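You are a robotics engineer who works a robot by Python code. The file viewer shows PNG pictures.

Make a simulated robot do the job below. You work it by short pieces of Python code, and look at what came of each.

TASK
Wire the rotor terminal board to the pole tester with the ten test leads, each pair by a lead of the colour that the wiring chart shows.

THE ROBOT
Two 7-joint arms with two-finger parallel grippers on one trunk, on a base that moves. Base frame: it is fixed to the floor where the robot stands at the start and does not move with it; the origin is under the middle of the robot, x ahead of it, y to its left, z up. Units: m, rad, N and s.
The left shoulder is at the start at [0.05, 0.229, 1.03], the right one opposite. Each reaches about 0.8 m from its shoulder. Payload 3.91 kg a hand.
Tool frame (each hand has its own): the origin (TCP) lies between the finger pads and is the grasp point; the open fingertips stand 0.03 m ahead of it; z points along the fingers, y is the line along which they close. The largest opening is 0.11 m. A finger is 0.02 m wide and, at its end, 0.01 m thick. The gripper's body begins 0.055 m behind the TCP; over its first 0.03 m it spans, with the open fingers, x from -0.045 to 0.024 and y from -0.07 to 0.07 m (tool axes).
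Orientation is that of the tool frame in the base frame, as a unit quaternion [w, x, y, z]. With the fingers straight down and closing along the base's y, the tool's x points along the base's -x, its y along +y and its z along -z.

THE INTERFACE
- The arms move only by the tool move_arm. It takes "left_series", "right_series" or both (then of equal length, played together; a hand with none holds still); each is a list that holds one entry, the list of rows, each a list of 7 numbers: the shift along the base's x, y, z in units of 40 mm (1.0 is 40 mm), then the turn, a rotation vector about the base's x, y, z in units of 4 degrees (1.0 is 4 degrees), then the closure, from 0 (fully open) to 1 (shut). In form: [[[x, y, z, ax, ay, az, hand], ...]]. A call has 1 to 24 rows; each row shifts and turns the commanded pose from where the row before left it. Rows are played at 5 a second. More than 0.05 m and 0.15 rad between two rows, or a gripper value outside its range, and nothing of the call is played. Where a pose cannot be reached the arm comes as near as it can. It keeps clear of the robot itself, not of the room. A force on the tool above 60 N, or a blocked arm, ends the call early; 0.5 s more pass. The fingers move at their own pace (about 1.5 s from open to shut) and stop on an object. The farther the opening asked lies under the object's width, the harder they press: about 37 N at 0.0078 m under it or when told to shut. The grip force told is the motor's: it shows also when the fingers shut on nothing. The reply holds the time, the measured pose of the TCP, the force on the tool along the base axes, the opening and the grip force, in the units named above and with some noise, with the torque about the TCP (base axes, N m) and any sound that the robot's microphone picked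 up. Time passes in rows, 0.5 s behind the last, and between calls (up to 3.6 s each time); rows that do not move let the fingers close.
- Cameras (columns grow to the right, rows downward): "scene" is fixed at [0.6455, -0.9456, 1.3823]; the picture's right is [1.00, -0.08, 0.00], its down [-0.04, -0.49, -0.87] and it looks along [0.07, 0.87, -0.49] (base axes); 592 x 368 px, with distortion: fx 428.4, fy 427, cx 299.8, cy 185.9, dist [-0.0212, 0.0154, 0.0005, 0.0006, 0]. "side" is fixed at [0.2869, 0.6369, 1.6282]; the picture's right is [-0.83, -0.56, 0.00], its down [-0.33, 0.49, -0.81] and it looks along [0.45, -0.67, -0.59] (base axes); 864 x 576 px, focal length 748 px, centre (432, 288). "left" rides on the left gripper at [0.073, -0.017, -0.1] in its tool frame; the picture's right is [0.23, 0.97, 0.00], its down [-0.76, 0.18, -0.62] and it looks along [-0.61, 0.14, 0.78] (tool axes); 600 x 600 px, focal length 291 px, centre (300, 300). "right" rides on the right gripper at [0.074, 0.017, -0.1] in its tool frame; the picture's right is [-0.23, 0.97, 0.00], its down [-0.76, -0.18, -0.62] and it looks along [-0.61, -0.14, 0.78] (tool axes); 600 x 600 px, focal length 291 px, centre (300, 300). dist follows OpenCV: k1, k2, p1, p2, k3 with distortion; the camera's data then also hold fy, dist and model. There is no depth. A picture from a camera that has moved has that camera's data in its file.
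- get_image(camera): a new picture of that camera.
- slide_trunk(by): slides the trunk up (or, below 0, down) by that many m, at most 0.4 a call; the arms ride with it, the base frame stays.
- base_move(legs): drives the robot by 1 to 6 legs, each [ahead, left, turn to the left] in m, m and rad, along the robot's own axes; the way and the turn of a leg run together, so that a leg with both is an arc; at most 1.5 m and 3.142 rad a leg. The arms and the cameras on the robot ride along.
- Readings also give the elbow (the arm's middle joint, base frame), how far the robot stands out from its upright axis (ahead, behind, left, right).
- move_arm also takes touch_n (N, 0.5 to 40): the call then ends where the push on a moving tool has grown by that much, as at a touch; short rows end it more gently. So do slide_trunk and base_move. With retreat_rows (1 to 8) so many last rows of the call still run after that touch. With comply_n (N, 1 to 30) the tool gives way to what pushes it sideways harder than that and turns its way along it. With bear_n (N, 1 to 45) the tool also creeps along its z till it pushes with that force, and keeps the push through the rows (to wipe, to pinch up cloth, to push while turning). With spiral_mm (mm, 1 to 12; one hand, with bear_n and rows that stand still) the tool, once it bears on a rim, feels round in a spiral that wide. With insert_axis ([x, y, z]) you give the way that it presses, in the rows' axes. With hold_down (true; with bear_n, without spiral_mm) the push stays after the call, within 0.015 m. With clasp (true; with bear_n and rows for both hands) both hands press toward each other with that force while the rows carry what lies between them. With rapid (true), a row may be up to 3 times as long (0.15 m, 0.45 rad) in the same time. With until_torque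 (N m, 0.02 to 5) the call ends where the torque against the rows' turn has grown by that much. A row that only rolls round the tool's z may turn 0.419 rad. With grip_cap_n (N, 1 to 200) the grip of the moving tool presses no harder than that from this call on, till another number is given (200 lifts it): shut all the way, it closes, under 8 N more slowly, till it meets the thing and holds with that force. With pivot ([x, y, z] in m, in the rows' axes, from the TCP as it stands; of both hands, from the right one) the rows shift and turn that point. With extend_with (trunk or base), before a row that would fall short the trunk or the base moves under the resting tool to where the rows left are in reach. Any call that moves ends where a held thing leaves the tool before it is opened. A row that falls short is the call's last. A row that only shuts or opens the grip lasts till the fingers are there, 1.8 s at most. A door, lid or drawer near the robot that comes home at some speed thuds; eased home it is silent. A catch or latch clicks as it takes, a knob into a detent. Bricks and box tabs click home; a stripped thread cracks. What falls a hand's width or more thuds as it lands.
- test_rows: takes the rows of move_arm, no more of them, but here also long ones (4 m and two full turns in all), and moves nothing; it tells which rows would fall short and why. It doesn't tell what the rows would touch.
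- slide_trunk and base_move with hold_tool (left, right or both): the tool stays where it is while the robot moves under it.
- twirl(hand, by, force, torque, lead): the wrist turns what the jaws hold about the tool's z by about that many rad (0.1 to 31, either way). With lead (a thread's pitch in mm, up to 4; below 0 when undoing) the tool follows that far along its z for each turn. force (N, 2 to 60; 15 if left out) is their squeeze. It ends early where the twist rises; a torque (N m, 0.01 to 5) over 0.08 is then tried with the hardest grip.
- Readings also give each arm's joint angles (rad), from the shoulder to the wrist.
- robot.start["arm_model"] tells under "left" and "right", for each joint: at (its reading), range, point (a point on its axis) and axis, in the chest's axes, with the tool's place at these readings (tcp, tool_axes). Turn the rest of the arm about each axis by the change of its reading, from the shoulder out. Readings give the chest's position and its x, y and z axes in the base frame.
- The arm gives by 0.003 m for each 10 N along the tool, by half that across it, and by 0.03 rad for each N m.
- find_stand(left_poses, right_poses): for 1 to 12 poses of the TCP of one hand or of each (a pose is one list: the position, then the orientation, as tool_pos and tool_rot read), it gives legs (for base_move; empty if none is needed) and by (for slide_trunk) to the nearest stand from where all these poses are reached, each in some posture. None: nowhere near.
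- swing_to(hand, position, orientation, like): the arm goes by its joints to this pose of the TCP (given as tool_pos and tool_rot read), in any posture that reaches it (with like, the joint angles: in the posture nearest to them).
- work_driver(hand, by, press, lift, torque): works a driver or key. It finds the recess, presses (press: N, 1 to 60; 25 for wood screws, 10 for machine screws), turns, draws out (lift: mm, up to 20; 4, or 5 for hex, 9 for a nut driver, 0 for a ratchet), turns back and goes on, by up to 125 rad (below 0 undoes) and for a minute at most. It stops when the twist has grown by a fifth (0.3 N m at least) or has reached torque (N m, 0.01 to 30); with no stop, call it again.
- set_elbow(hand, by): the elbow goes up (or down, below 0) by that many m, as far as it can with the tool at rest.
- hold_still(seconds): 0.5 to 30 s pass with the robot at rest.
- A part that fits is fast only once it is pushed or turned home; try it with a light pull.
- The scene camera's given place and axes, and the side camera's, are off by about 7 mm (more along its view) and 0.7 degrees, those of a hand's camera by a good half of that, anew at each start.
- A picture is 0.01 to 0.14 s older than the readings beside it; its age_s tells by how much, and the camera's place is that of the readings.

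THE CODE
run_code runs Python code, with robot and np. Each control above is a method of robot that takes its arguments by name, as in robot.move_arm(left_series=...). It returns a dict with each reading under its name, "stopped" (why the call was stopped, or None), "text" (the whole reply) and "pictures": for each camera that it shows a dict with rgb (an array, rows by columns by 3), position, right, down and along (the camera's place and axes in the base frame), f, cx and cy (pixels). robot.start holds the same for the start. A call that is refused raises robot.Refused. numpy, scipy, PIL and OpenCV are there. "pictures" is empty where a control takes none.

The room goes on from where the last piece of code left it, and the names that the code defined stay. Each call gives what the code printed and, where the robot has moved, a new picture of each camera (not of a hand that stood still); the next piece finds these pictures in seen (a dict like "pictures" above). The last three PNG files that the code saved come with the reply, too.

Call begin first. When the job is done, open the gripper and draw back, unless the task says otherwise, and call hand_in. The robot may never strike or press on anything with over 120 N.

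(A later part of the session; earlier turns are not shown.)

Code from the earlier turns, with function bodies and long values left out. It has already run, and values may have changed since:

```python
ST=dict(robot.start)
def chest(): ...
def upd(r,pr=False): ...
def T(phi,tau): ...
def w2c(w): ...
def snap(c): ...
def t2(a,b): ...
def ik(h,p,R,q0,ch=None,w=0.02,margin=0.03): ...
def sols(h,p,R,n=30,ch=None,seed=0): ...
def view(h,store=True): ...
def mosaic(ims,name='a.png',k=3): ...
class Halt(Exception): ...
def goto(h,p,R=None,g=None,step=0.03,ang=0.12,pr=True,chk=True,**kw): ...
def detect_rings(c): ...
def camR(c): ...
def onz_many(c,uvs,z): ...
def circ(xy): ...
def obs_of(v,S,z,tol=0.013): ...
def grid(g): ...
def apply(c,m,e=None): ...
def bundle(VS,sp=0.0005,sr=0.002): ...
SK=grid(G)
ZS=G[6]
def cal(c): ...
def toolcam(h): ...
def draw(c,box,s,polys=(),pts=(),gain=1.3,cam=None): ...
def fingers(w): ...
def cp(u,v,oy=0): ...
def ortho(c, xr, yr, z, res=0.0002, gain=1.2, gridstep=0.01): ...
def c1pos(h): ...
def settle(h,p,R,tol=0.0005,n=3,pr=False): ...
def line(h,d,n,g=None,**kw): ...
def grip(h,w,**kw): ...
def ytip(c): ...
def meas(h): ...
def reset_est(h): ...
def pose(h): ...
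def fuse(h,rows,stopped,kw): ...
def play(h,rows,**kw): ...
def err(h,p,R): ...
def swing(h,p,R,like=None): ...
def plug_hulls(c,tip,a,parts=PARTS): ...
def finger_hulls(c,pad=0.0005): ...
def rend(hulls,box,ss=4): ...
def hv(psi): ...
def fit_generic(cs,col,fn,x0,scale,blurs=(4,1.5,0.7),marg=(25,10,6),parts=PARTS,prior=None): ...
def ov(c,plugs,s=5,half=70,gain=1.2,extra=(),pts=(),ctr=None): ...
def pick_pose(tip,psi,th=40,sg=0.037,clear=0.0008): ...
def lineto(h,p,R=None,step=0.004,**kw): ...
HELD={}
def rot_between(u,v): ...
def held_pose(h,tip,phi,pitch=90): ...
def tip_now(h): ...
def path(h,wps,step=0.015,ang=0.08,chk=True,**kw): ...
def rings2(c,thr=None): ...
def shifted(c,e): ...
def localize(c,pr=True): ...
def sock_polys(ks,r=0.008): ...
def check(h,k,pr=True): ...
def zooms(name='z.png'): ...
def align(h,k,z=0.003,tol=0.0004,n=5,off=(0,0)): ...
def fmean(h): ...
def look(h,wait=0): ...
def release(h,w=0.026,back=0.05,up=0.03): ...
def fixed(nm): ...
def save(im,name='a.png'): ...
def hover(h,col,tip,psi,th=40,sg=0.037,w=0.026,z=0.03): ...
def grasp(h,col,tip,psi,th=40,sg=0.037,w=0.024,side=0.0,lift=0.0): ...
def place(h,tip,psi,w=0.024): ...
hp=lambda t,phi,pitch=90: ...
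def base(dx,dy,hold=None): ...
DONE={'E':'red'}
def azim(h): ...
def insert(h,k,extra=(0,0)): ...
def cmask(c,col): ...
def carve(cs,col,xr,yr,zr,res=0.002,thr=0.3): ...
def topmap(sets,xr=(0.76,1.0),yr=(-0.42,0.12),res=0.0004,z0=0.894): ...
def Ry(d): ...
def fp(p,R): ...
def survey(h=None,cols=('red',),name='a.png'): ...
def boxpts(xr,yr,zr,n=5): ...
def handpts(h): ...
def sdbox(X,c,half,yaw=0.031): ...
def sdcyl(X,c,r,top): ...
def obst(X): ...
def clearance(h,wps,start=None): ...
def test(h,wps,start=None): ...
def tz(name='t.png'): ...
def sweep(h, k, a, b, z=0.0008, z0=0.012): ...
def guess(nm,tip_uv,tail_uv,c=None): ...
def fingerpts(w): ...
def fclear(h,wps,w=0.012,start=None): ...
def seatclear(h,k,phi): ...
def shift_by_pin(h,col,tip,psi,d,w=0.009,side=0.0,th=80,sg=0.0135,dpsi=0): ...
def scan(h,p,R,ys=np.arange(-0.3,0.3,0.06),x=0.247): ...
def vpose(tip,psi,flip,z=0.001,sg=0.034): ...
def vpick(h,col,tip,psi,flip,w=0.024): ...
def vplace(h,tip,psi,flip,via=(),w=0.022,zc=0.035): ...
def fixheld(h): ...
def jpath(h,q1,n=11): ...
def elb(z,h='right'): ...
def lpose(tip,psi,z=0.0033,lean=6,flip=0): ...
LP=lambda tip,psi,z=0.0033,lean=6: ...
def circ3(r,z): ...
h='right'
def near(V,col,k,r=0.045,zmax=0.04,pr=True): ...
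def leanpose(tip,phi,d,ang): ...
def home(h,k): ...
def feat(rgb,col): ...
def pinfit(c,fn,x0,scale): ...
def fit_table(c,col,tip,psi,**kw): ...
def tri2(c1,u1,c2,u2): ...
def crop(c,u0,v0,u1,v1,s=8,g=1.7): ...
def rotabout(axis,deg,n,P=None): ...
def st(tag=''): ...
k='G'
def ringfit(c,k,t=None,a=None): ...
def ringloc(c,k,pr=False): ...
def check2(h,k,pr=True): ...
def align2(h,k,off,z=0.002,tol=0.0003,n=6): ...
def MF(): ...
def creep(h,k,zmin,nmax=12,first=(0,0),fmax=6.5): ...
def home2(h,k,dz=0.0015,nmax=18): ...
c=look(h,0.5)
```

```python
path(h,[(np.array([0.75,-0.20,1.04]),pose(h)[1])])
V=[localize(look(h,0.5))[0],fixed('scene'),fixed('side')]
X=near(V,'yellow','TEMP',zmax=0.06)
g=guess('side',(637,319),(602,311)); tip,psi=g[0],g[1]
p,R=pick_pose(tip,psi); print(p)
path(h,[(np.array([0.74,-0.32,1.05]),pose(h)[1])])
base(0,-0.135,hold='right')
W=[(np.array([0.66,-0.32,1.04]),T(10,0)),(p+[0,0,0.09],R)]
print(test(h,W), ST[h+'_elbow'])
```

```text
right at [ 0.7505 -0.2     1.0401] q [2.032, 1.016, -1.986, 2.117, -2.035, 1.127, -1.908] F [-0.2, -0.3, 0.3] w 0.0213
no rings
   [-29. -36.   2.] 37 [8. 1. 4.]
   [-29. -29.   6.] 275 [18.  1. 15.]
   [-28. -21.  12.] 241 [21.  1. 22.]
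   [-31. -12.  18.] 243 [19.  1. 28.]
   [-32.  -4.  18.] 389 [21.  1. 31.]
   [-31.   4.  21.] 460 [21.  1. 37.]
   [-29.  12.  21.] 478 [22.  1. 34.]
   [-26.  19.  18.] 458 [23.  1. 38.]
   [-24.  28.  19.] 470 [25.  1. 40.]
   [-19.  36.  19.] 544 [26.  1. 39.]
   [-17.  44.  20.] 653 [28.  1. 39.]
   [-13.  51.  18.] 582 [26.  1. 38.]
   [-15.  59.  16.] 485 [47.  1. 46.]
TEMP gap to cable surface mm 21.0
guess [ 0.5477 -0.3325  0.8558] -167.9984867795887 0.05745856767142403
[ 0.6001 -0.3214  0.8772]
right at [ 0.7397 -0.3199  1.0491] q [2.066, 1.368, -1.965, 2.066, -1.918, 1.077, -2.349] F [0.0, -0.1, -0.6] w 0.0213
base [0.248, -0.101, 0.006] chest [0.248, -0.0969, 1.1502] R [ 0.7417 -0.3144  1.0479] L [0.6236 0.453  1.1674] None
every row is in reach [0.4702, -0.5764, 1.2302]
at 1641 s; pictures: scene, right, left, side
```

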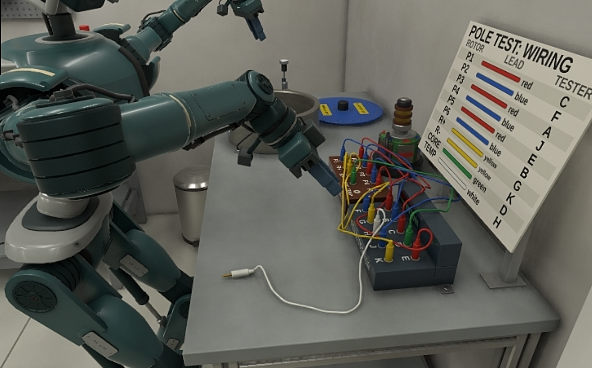

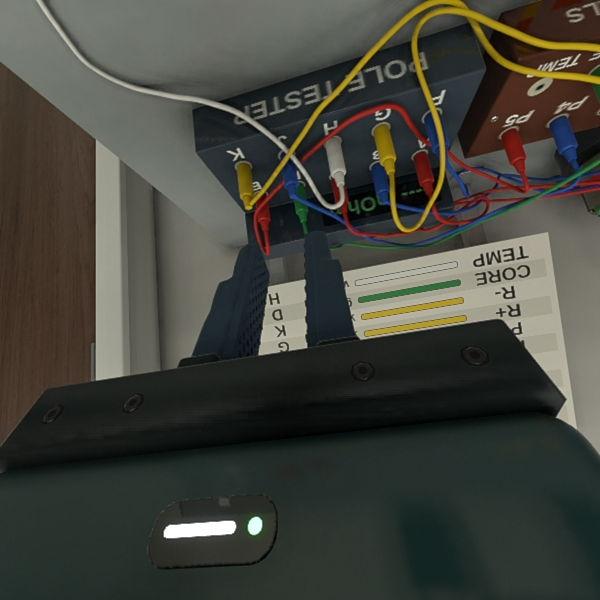

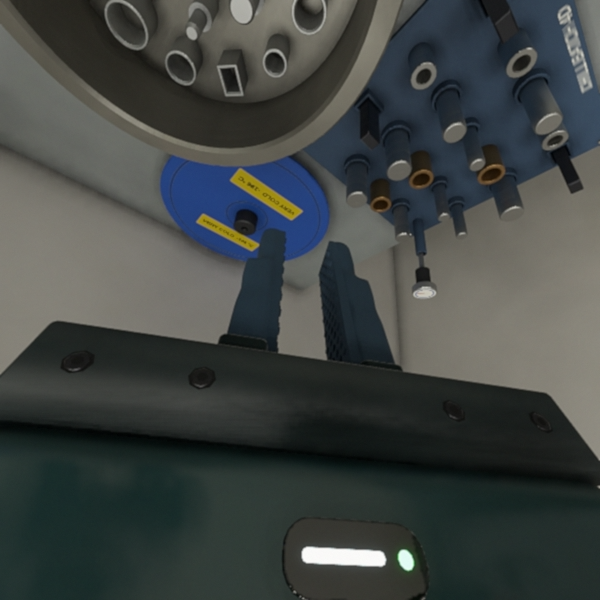

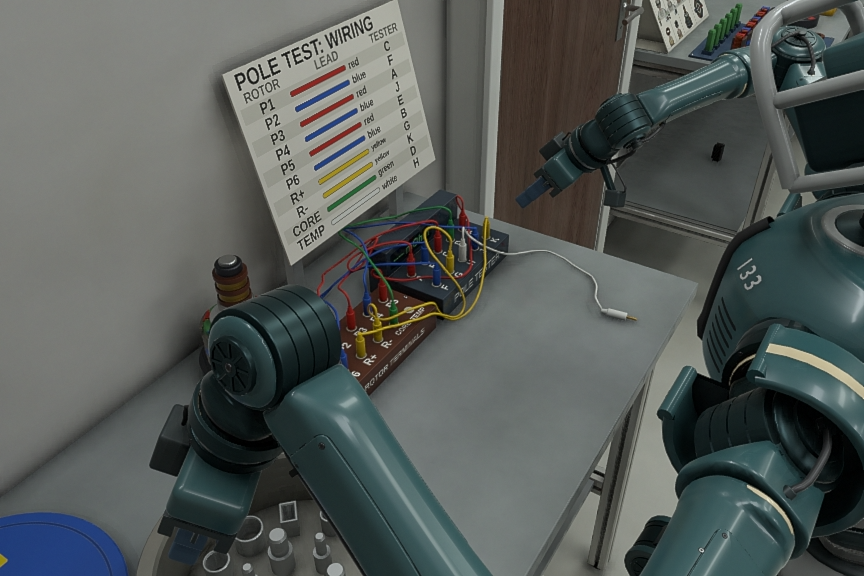

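```python
path(h,W)
tip,psi,im=hover(h,'white',tip,psi); save(im); print(ST[h+'_elbow'],ST[h+'_joint angles'])
```

```text
right at [ 0.5988 -0.3215  0.9677] q [1.789, 0.648, -2.072, 1.627, -0.862, 1.892, -2.457] F [-0.3, 0.9, 0.9] w 0.0213
plug [ 0.5484 -0.3343  0.8558] -170.2 q 0.072
[0.5604, -0.4899, 1.1637] [1.677, 0.614, -2.114, 1.562, -0.934, 1.796, -2.517]
at 1647 s; pictures: scene, right, side, a.png
```

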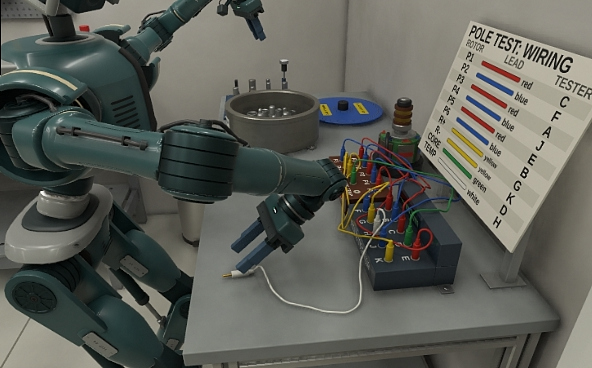

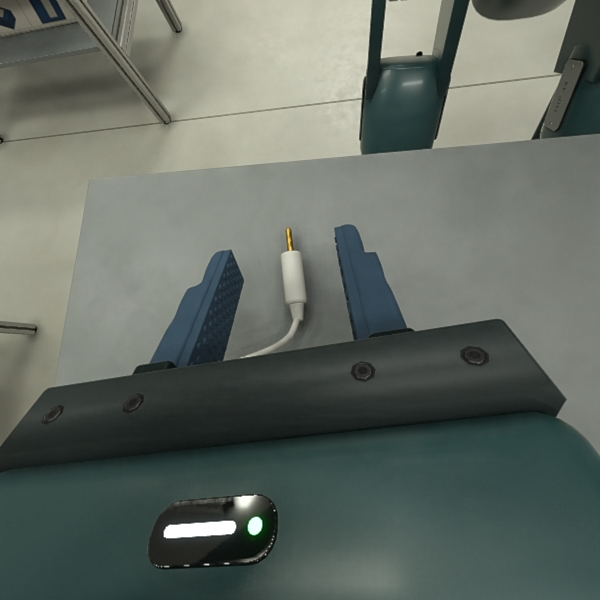

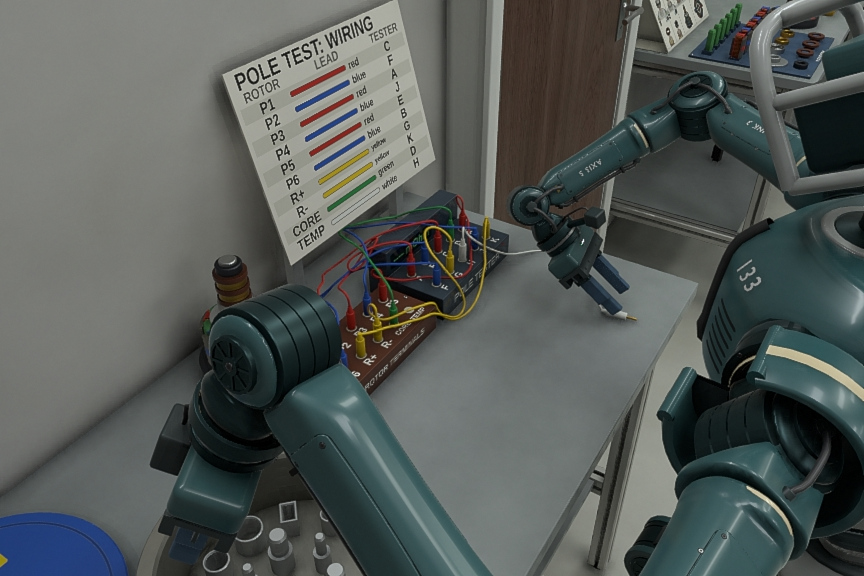

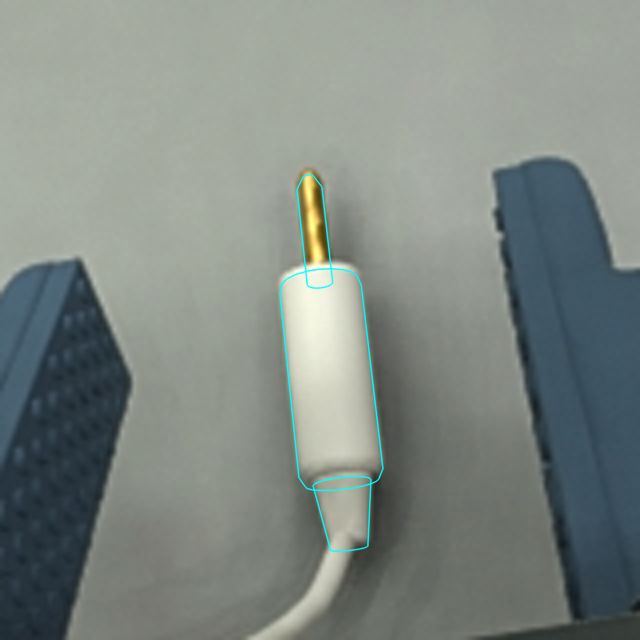

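```python
im=grasp(h,'white',tip,psi,lift=0.05); fixheld(h); k='TEMP'; save(im)
print(HELD[h], azim(h))
```

```text
held {'tip': array([0.0183, 0.    , 0.0552]), 'a': array([0.6426, 0.0004, 0.7662]), 'col': 'white'} w 0.0115 q 0.03 c1 height 0.8 F [-0.1, 0.5, 0.5]
{'tip': array([0.0183, 0.    , 0.0552]), 'a': array([0.6426, 0.    , 0.7662]), 'col': 'white'} -170.1642457210306
at 1654 s; pictures: scene, right, side, a.png
```

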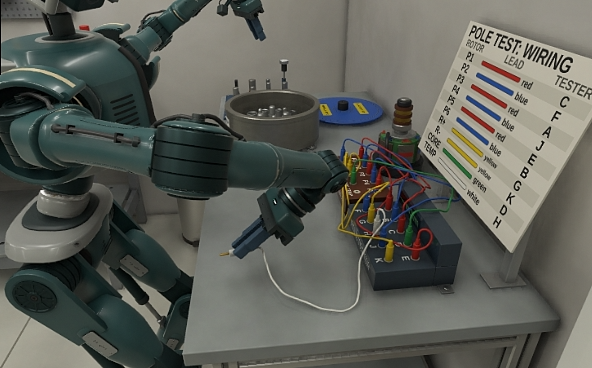

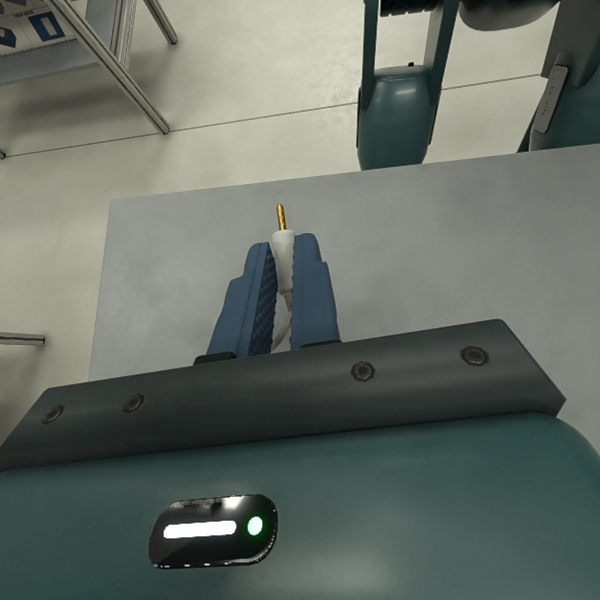

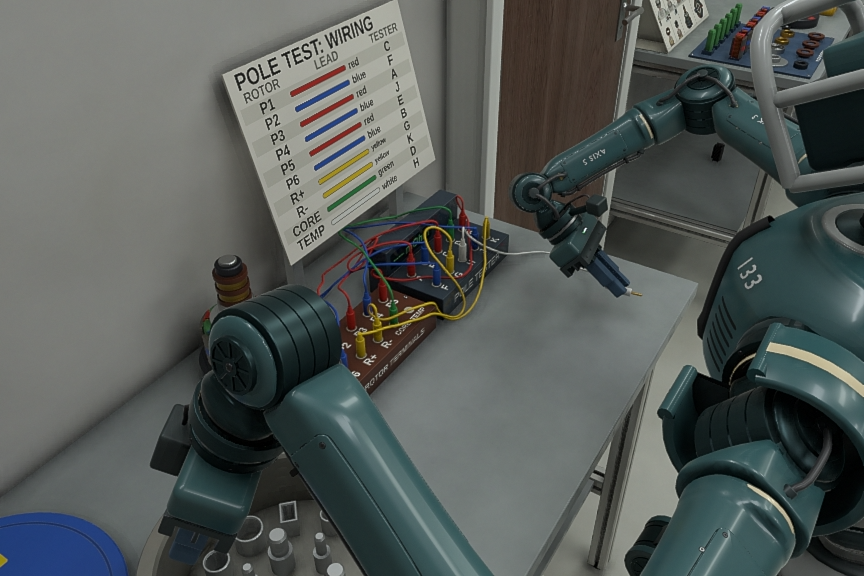

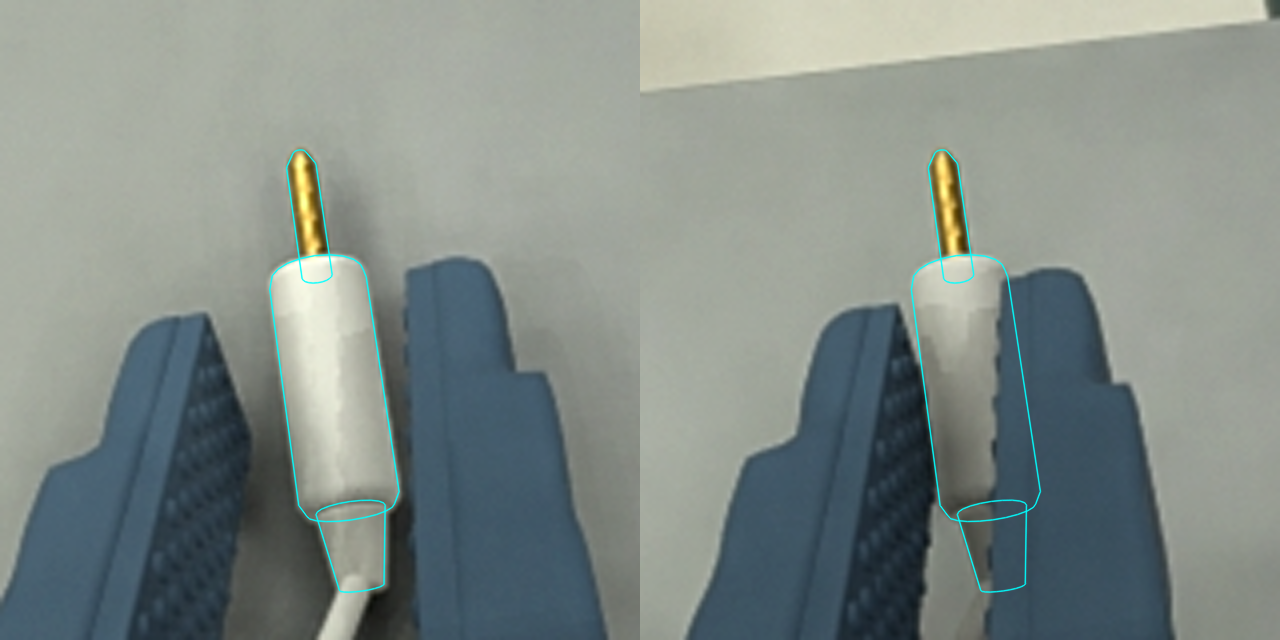

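```python
W=[hp([0.59,-0.30,0.98],10,20),hp([0.66,-0.26,1.01],6,55),hp([0.72,-0.21,0.99],0,90)]
print(test(h,W))
path(h,W,step=0.012)
base(0,0.15,hold='right')
print(ST[h+'_elbow'], seatclear(h,'TEMP',0))
tz()
```

```text
every row is in reach
right at [ 0.6982 -0.2099  1.0446] q [2.117, 0.623, -1.997, 2.227, -1.995, 1.26, -1.438] F [-0.2, 0.4, 0.2] w 0.0115
base [0.2473, 0.0464, 0.009] chest [0.2471, 0.051, 1.148] R [ 0.6988 -0.2102  1.0434] L [0.6216 0.6024 1.1691] None
[0.4109, -0.4593, 1.2188] ((0.0093, 'CORE', 0), (0.059, 'plugCORE', 0))
at 1664 s; pictures: scene, right, left, side, t.png
```

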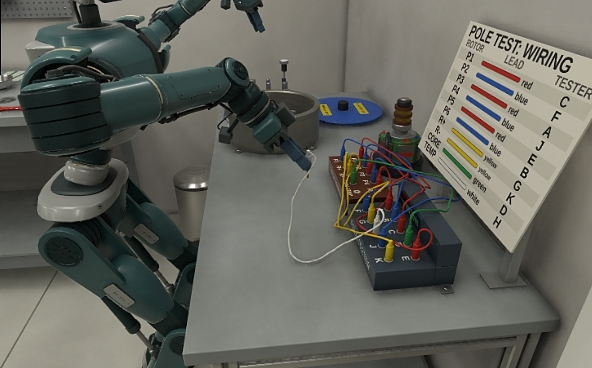

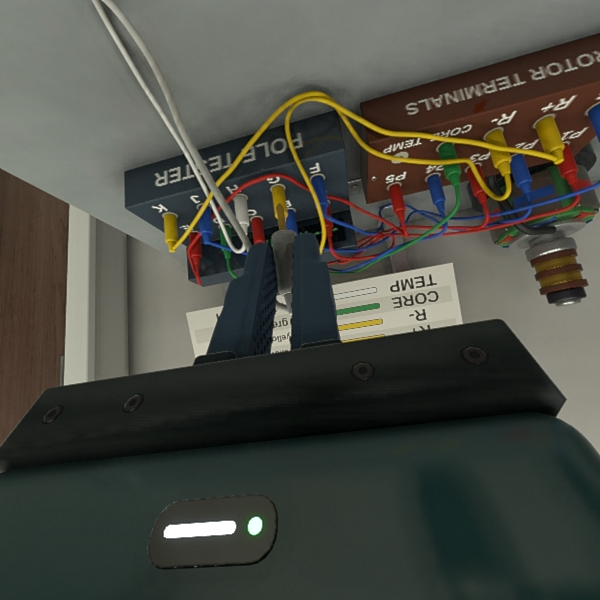

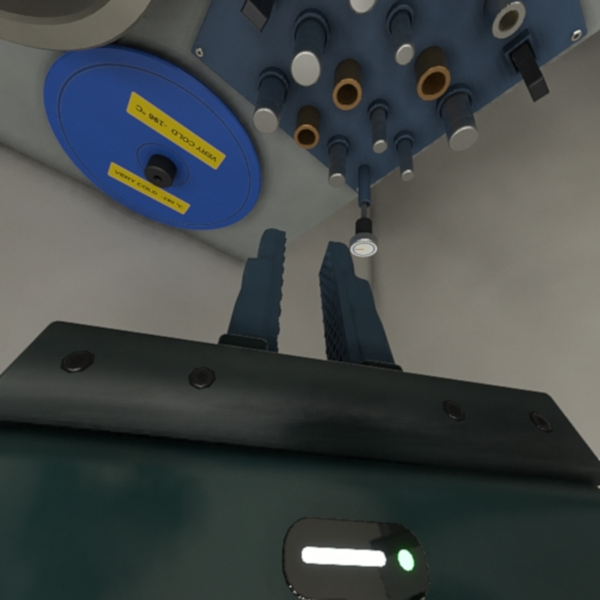

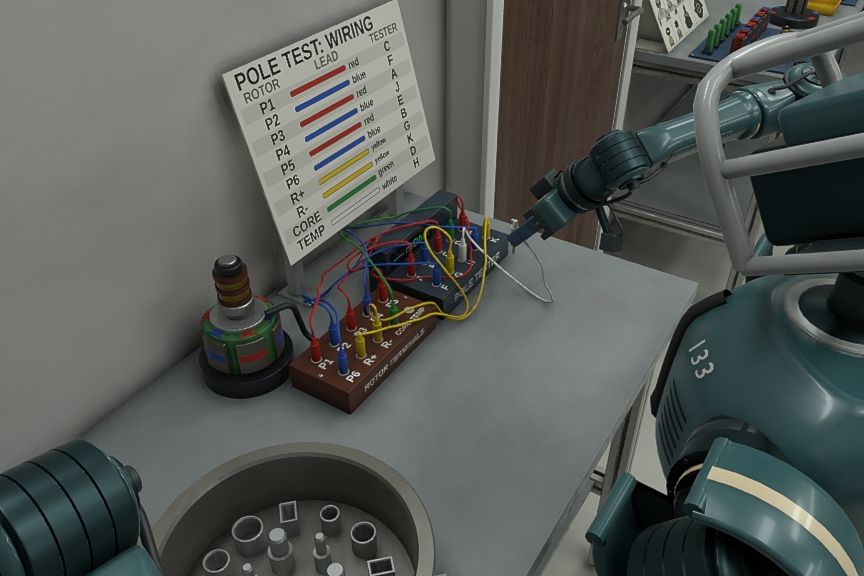

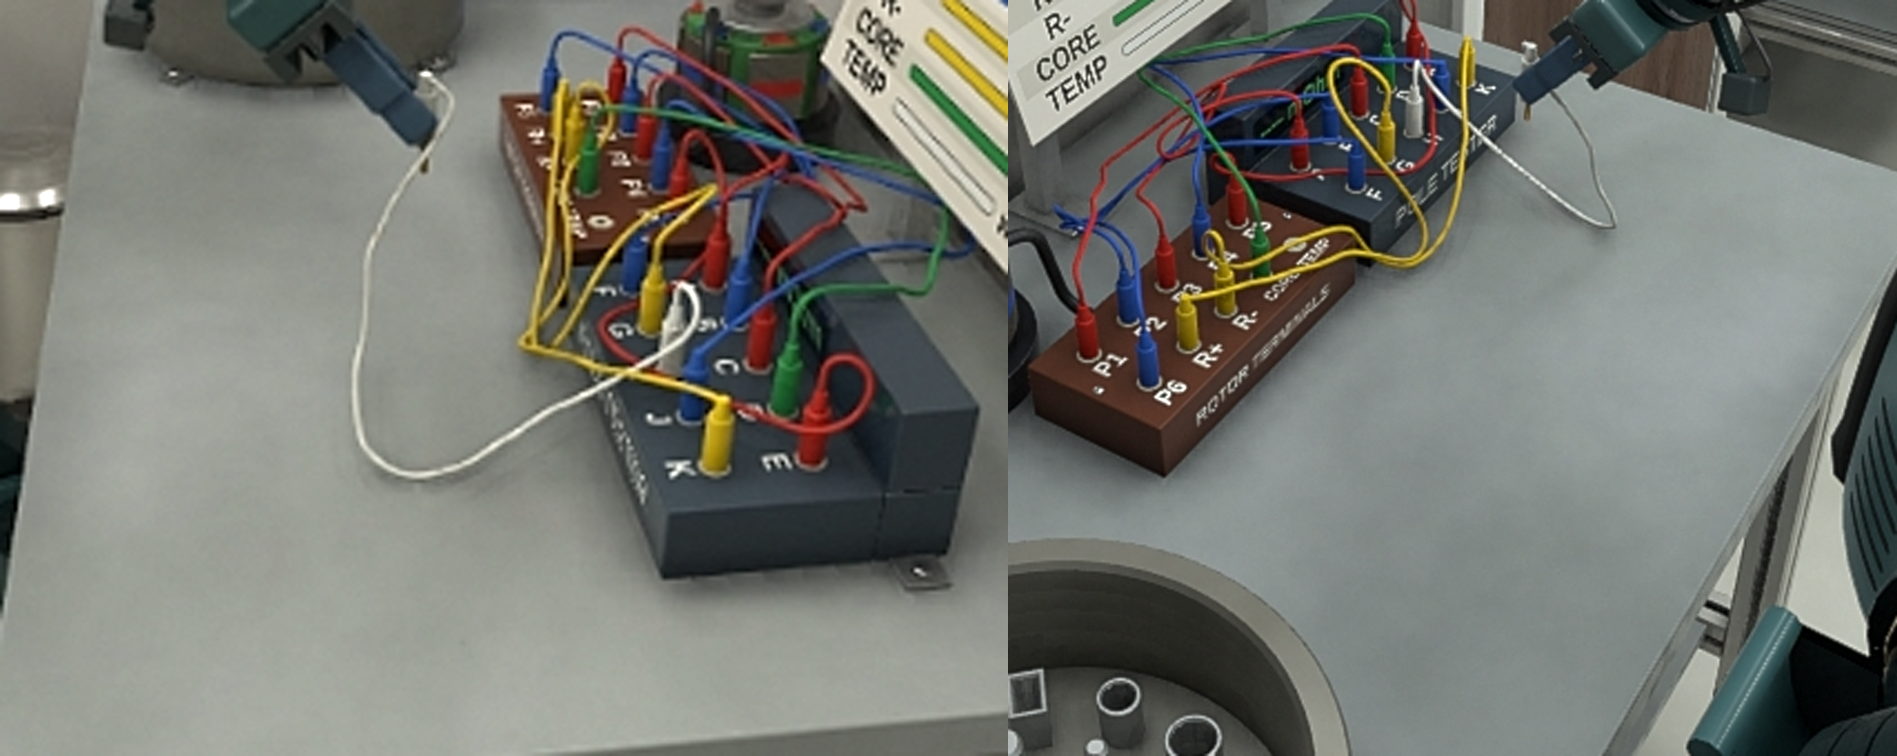

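```python
W=[hp([0.75,-0.125,0.965],0,90),hp([0.82,-0.11,0.96],0,90),hp(SK[k]+[0,0,0.055],0,90),hp(SK[k]+[0,0,0.025],0,90)]
print(test(h,W))
path(h,W,step=0.008,touch_n=3)
path(h,[hp(SK[k]+[0,0,0.012],0)],step=0.006,touch_n=4)
c,t,a,im=check(h,k); save(im); print(ST[h+'_elbow'])
zooms('z1.png')
```

```text
every row is in reach
right at [ 0.8243 -0.1079  0.9729] q [1.888, 0.63, -2.084, 1.792, -2.119, 0.977, -1.721] F [0.3, 0.7, -0.2] w 0.0115
right at [ 0.8235 -0.1075  0.9598] q [1.859, 0.632, -2.091, 1.792, -2.171, 0.96, -1.686] F [-0.4, 0.7, -0.4] w 0.0115
loc ['TEMP'] d mm [0.7 0.4 1. ] deg [ 0.   -0.01  0.  ] rms px 0.02
tip-socket mm [ 0.7  0.7 12.8] axis [ 0.002  0.002 -1.   ] F [-0.4, 0.7, -0.4] w 0.0115
[0.5539, -0.3456, 1.2137]
at 1675 s; pictures: scene, right, side, a.png, z1.png
```

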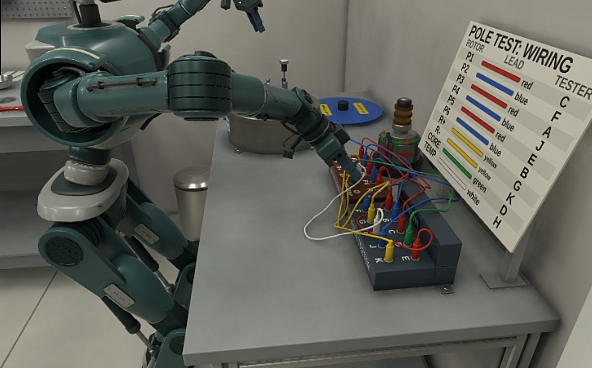

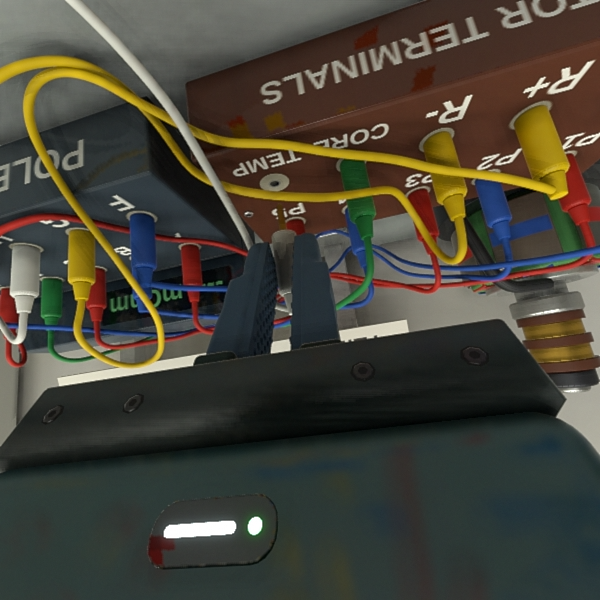

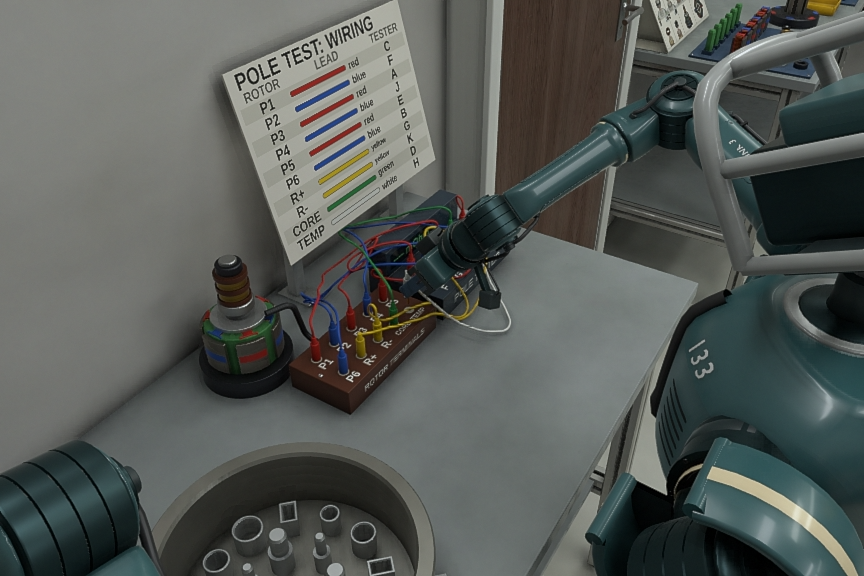

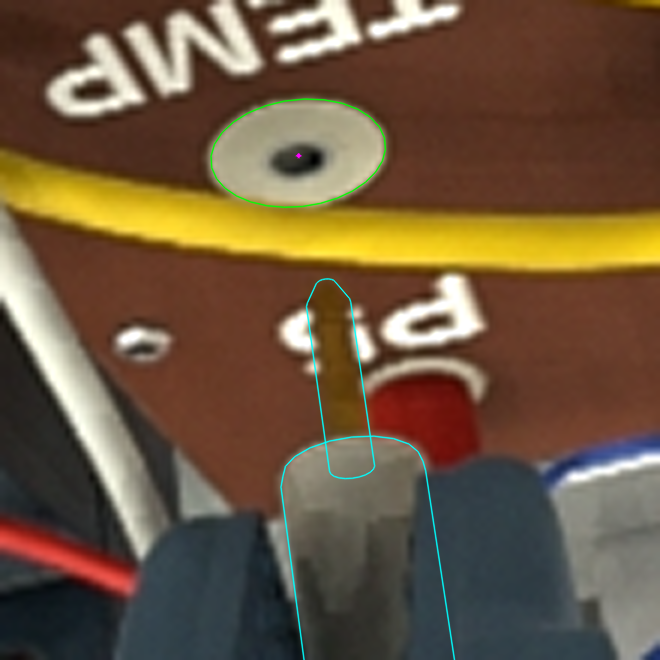

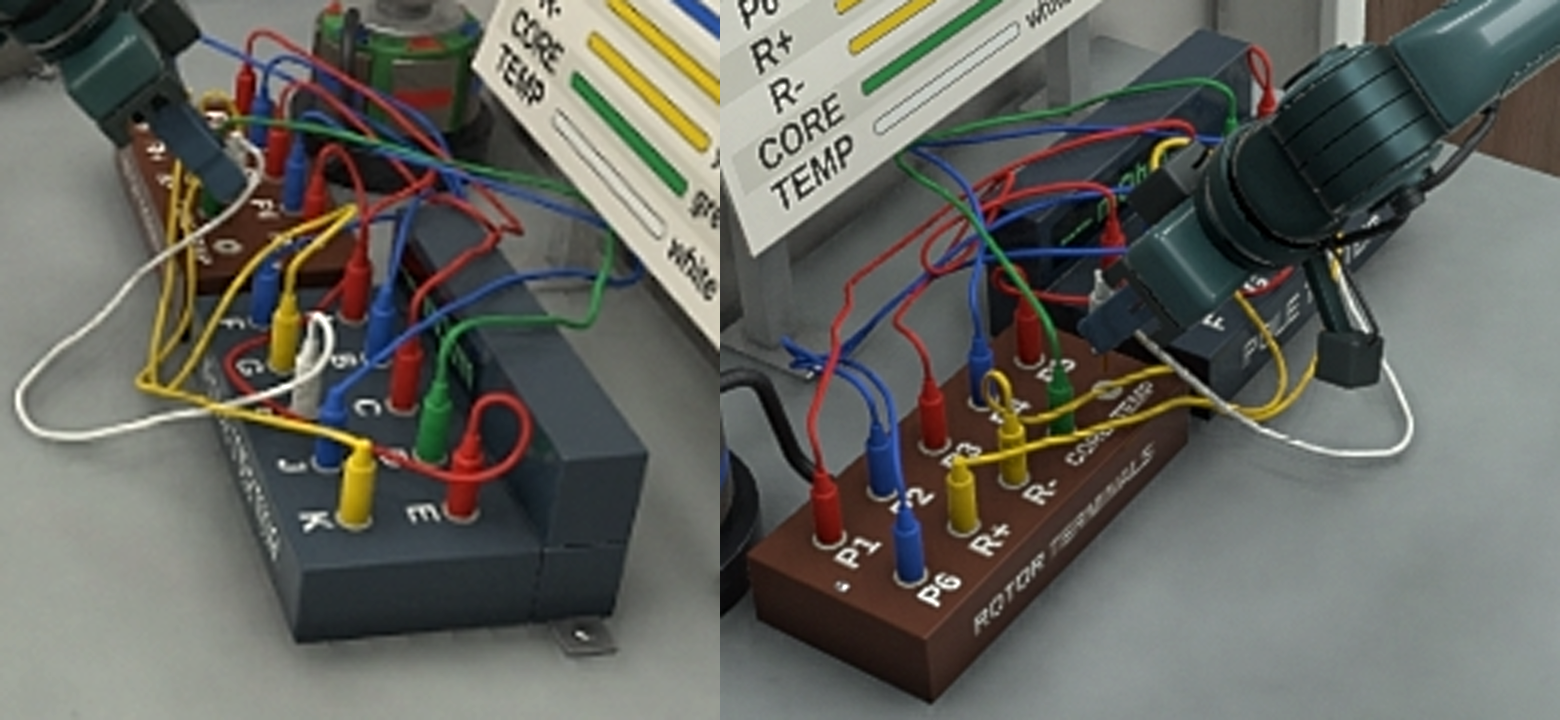

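```python
c,t,a,im=align2(h,k,(0.0005,0.0),tol=0.0005,n=4); save(im,'c.png'); OFF=t-SK[k]
zooms('z1.png')
```

```text
ring px [-1.15 -2.14] n 72 d mm [1.36 0.22 0.48]
tip-socket mm [ 1.35  0.5  12.3 ] F [-0.33, 0.11, 0.31] w 0.0115
ring px [-0.93 -1.14] n 61 d mm [0.79 0.28 0.3 ]
tip-socket mm [0.32 0.29 2.19] F [0.01, -0.25, -0.07] w 0.0115
at 1677 s; pictures: scene, right, side, c.png, z1.png
```

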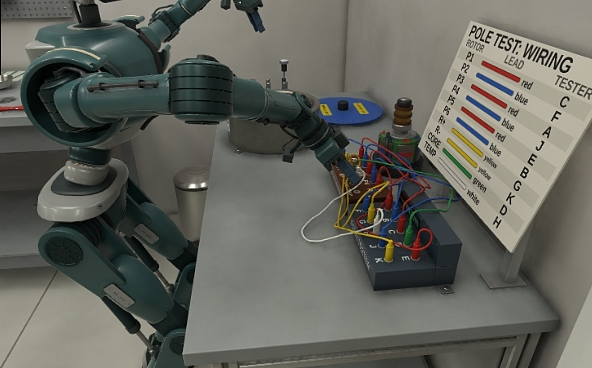

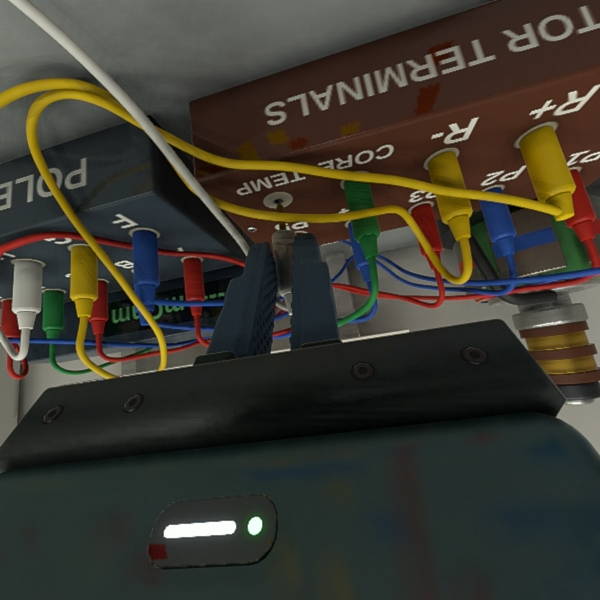

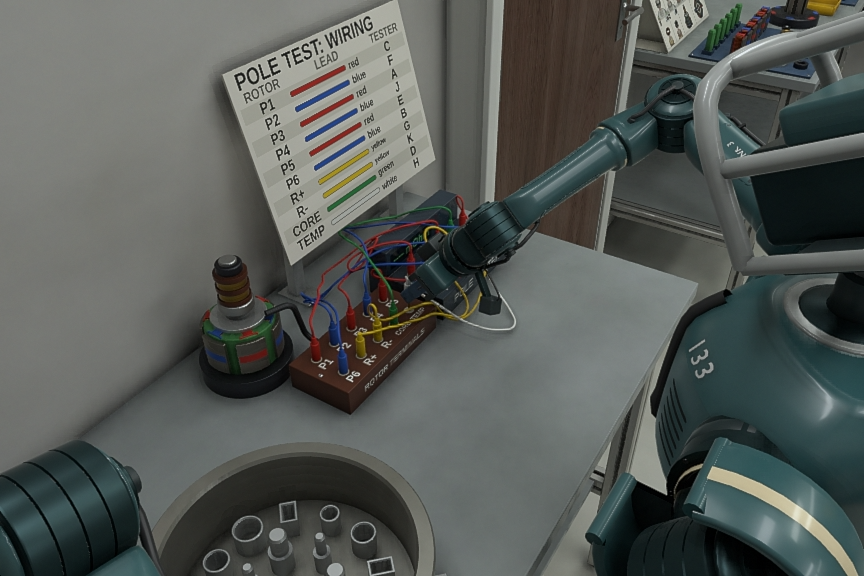

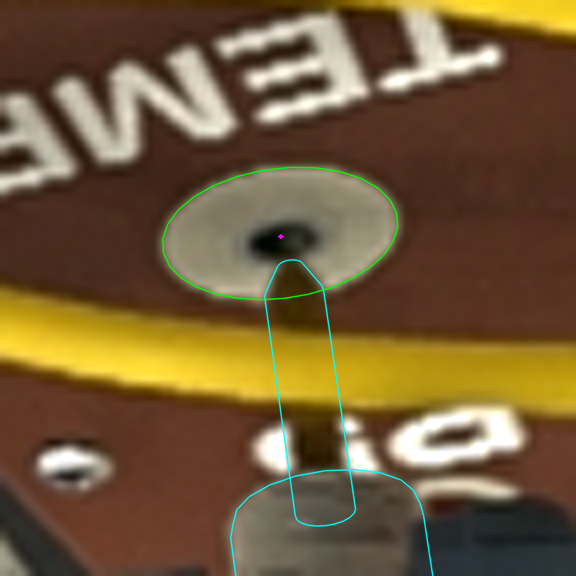

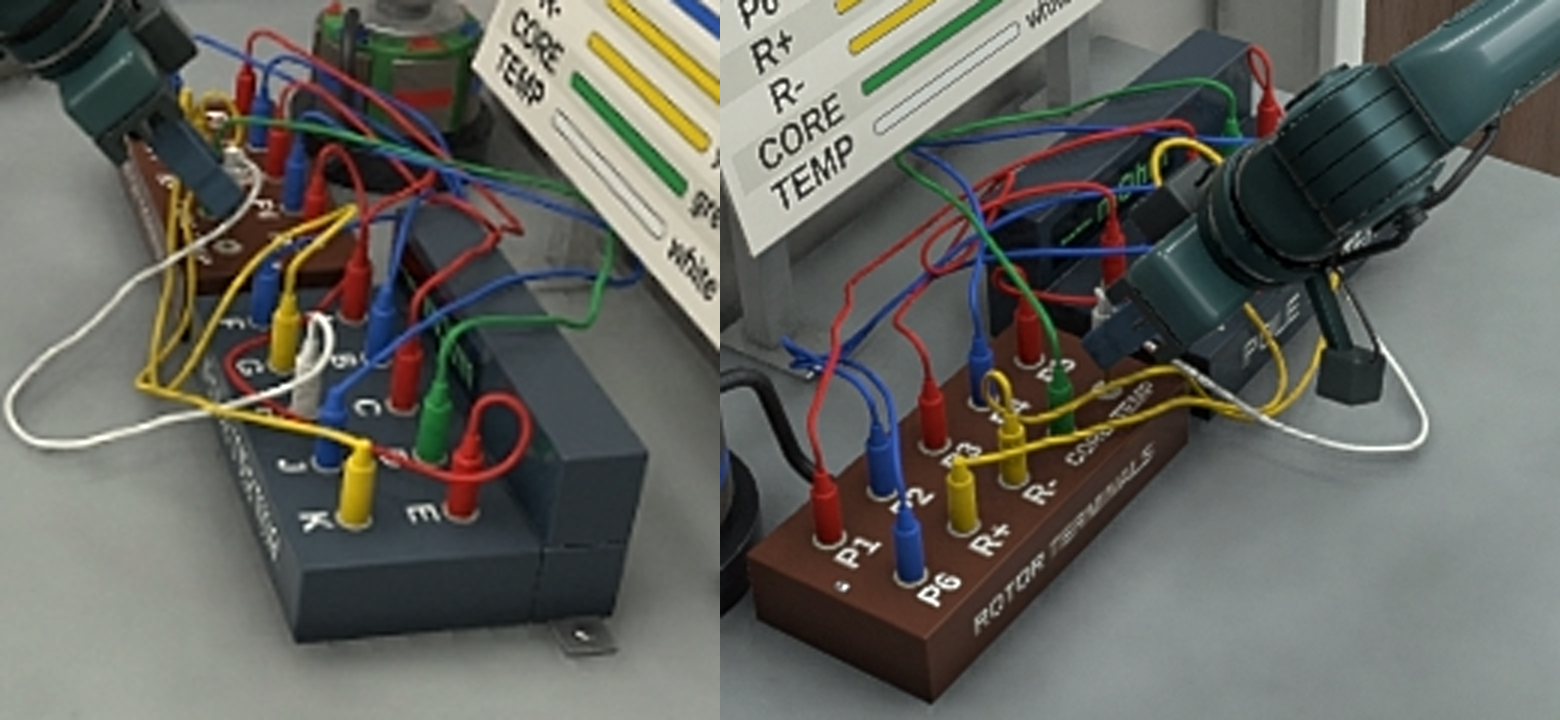

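```python
creep(h,k,-0.0075,first=(0,-0.0002))
```

```text
0 [-0.2  0.2  0.6] [-0.  -0.2 -0.4]
1 [0.9 0.1 0. ] [-0.1 -0.2  0.4]
2 [ 0.3 -0.4 -1.1] [ 0.2  0.2 -0.2]
3 [ 0.5 -0.4 -2.1] [ 0.2 -0.  -0.1]
4 [ 1.1  0.  -2.9] [-0.  -0.2  0. ]
5 [ 0.7 -0.1 -4. ] [ 1.7 -0.3  0.5]
6 [ 1.1 -0.2 -5. ] [0.8 0.  0.9]
7 [ 1.6 -0.3 -5.8] [ 0.3 -0.4  1.7]
8 [ 1.  -0.2 -5.8] [ 0.5 -0.3  1.9]
9 [ 0.8 -0.2 -6.9] [-0.2 -0.1  4. ]
10 [ 0.8 -0.2 -6.9] [ 0.7 -0.6  3.9]
11 [ 2.8 -0.5 -9.1] [ 0.7 -0.2  2.9]
at 1690 s; pictures: scene, right, side, c.png
```

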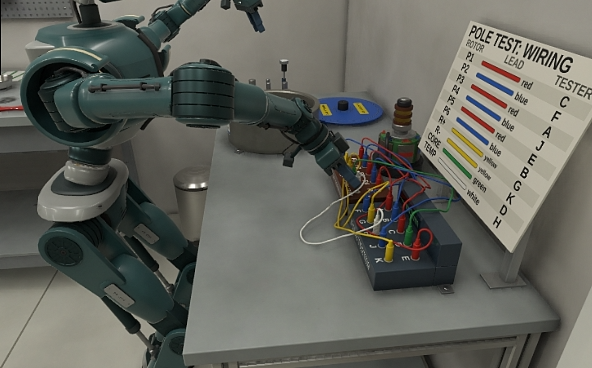

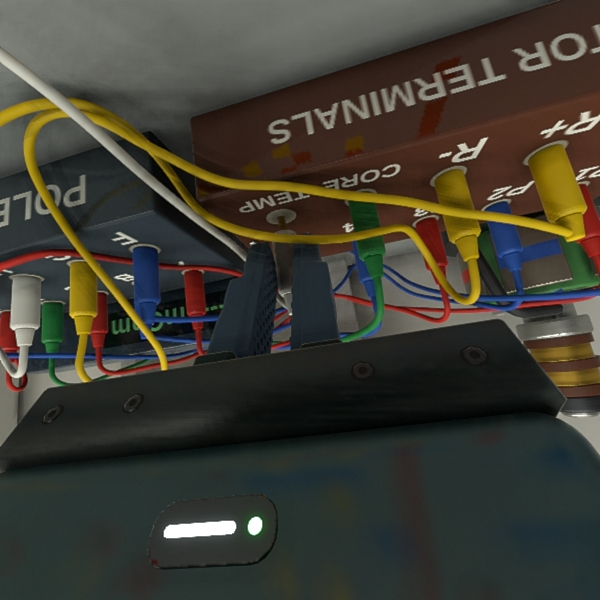

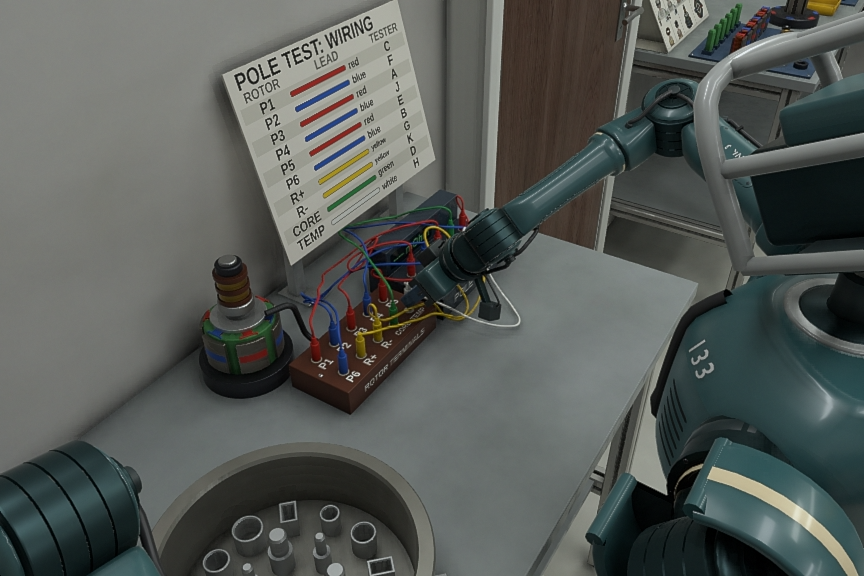

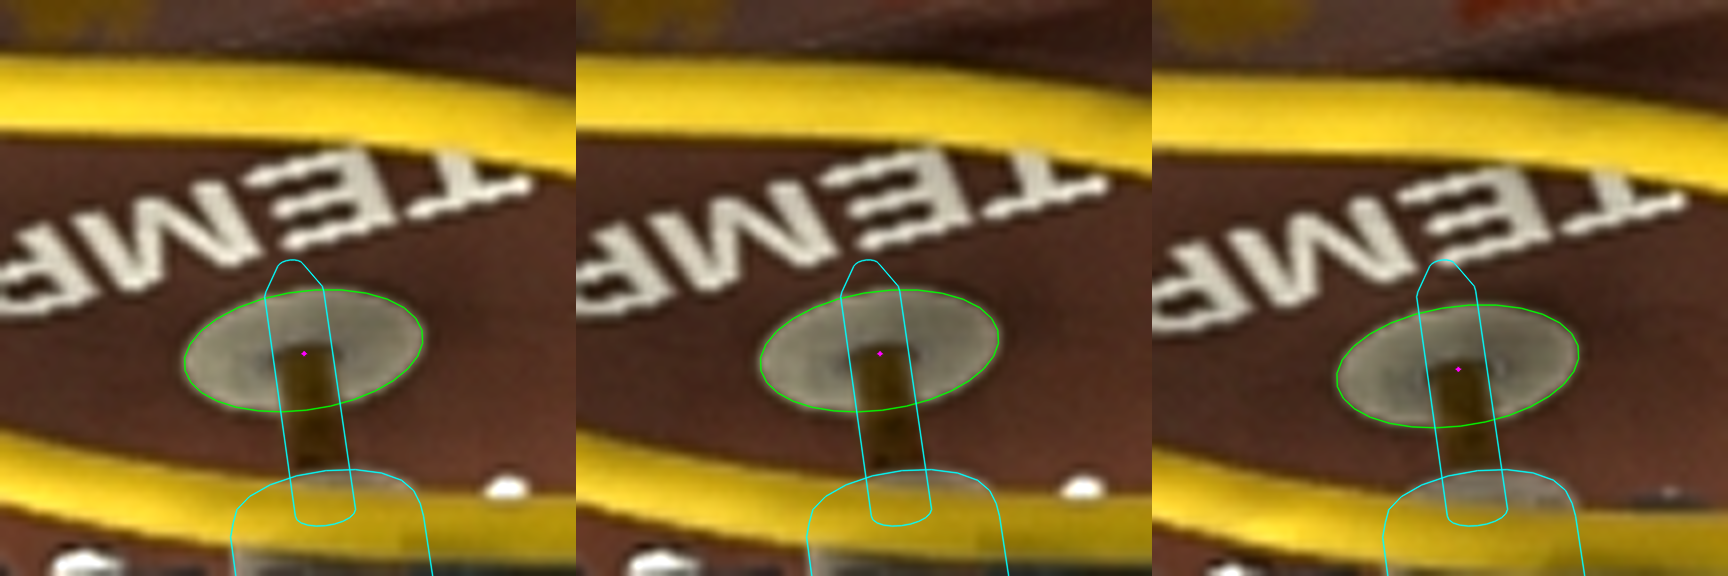

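```python
home2(h,k)
```

```text
0 [ 0.7 -0.5 -9.6] [ 0.9 -0.3  1.9]
1 [  2.1  -0.9 -10.9] [ 0.4 -0.2  2.4]
2 [  2.1  -0.8 -11.4] [ 0.2 -0.5  4. ]
3 [  1.    0.1 -11.8] [-0.4 -0.9  6.4]
4 [  1.2  -0.1 -13.3] [-0.5 -1.1  7.9]
5 [  0.2  -0.  -13.5] [-1.1 -1.8  9.1]
6 [  0.2  -0.4 -14.2] [ 0.5 -0.3 10. ]
   >> heard: snap
7 [  1.2  -0.5 -19. ] [-0.7  0.5  8.1]
8 [  2.2  -0.5 -18. ] [-0.4 -0.2  9.3]
9 [  2.   -0.5 -18. ] [-1.2 -1.  13.4]
10 [  2.1  -0.6 -18.1] [-1.7 -0.8 14.7]
  end [  2.1  -0.6 -18.1] F [-1.67 -0.84 14.73] snap True steps 11
at 1702 s; pictures: scene, right, side, i.png
```

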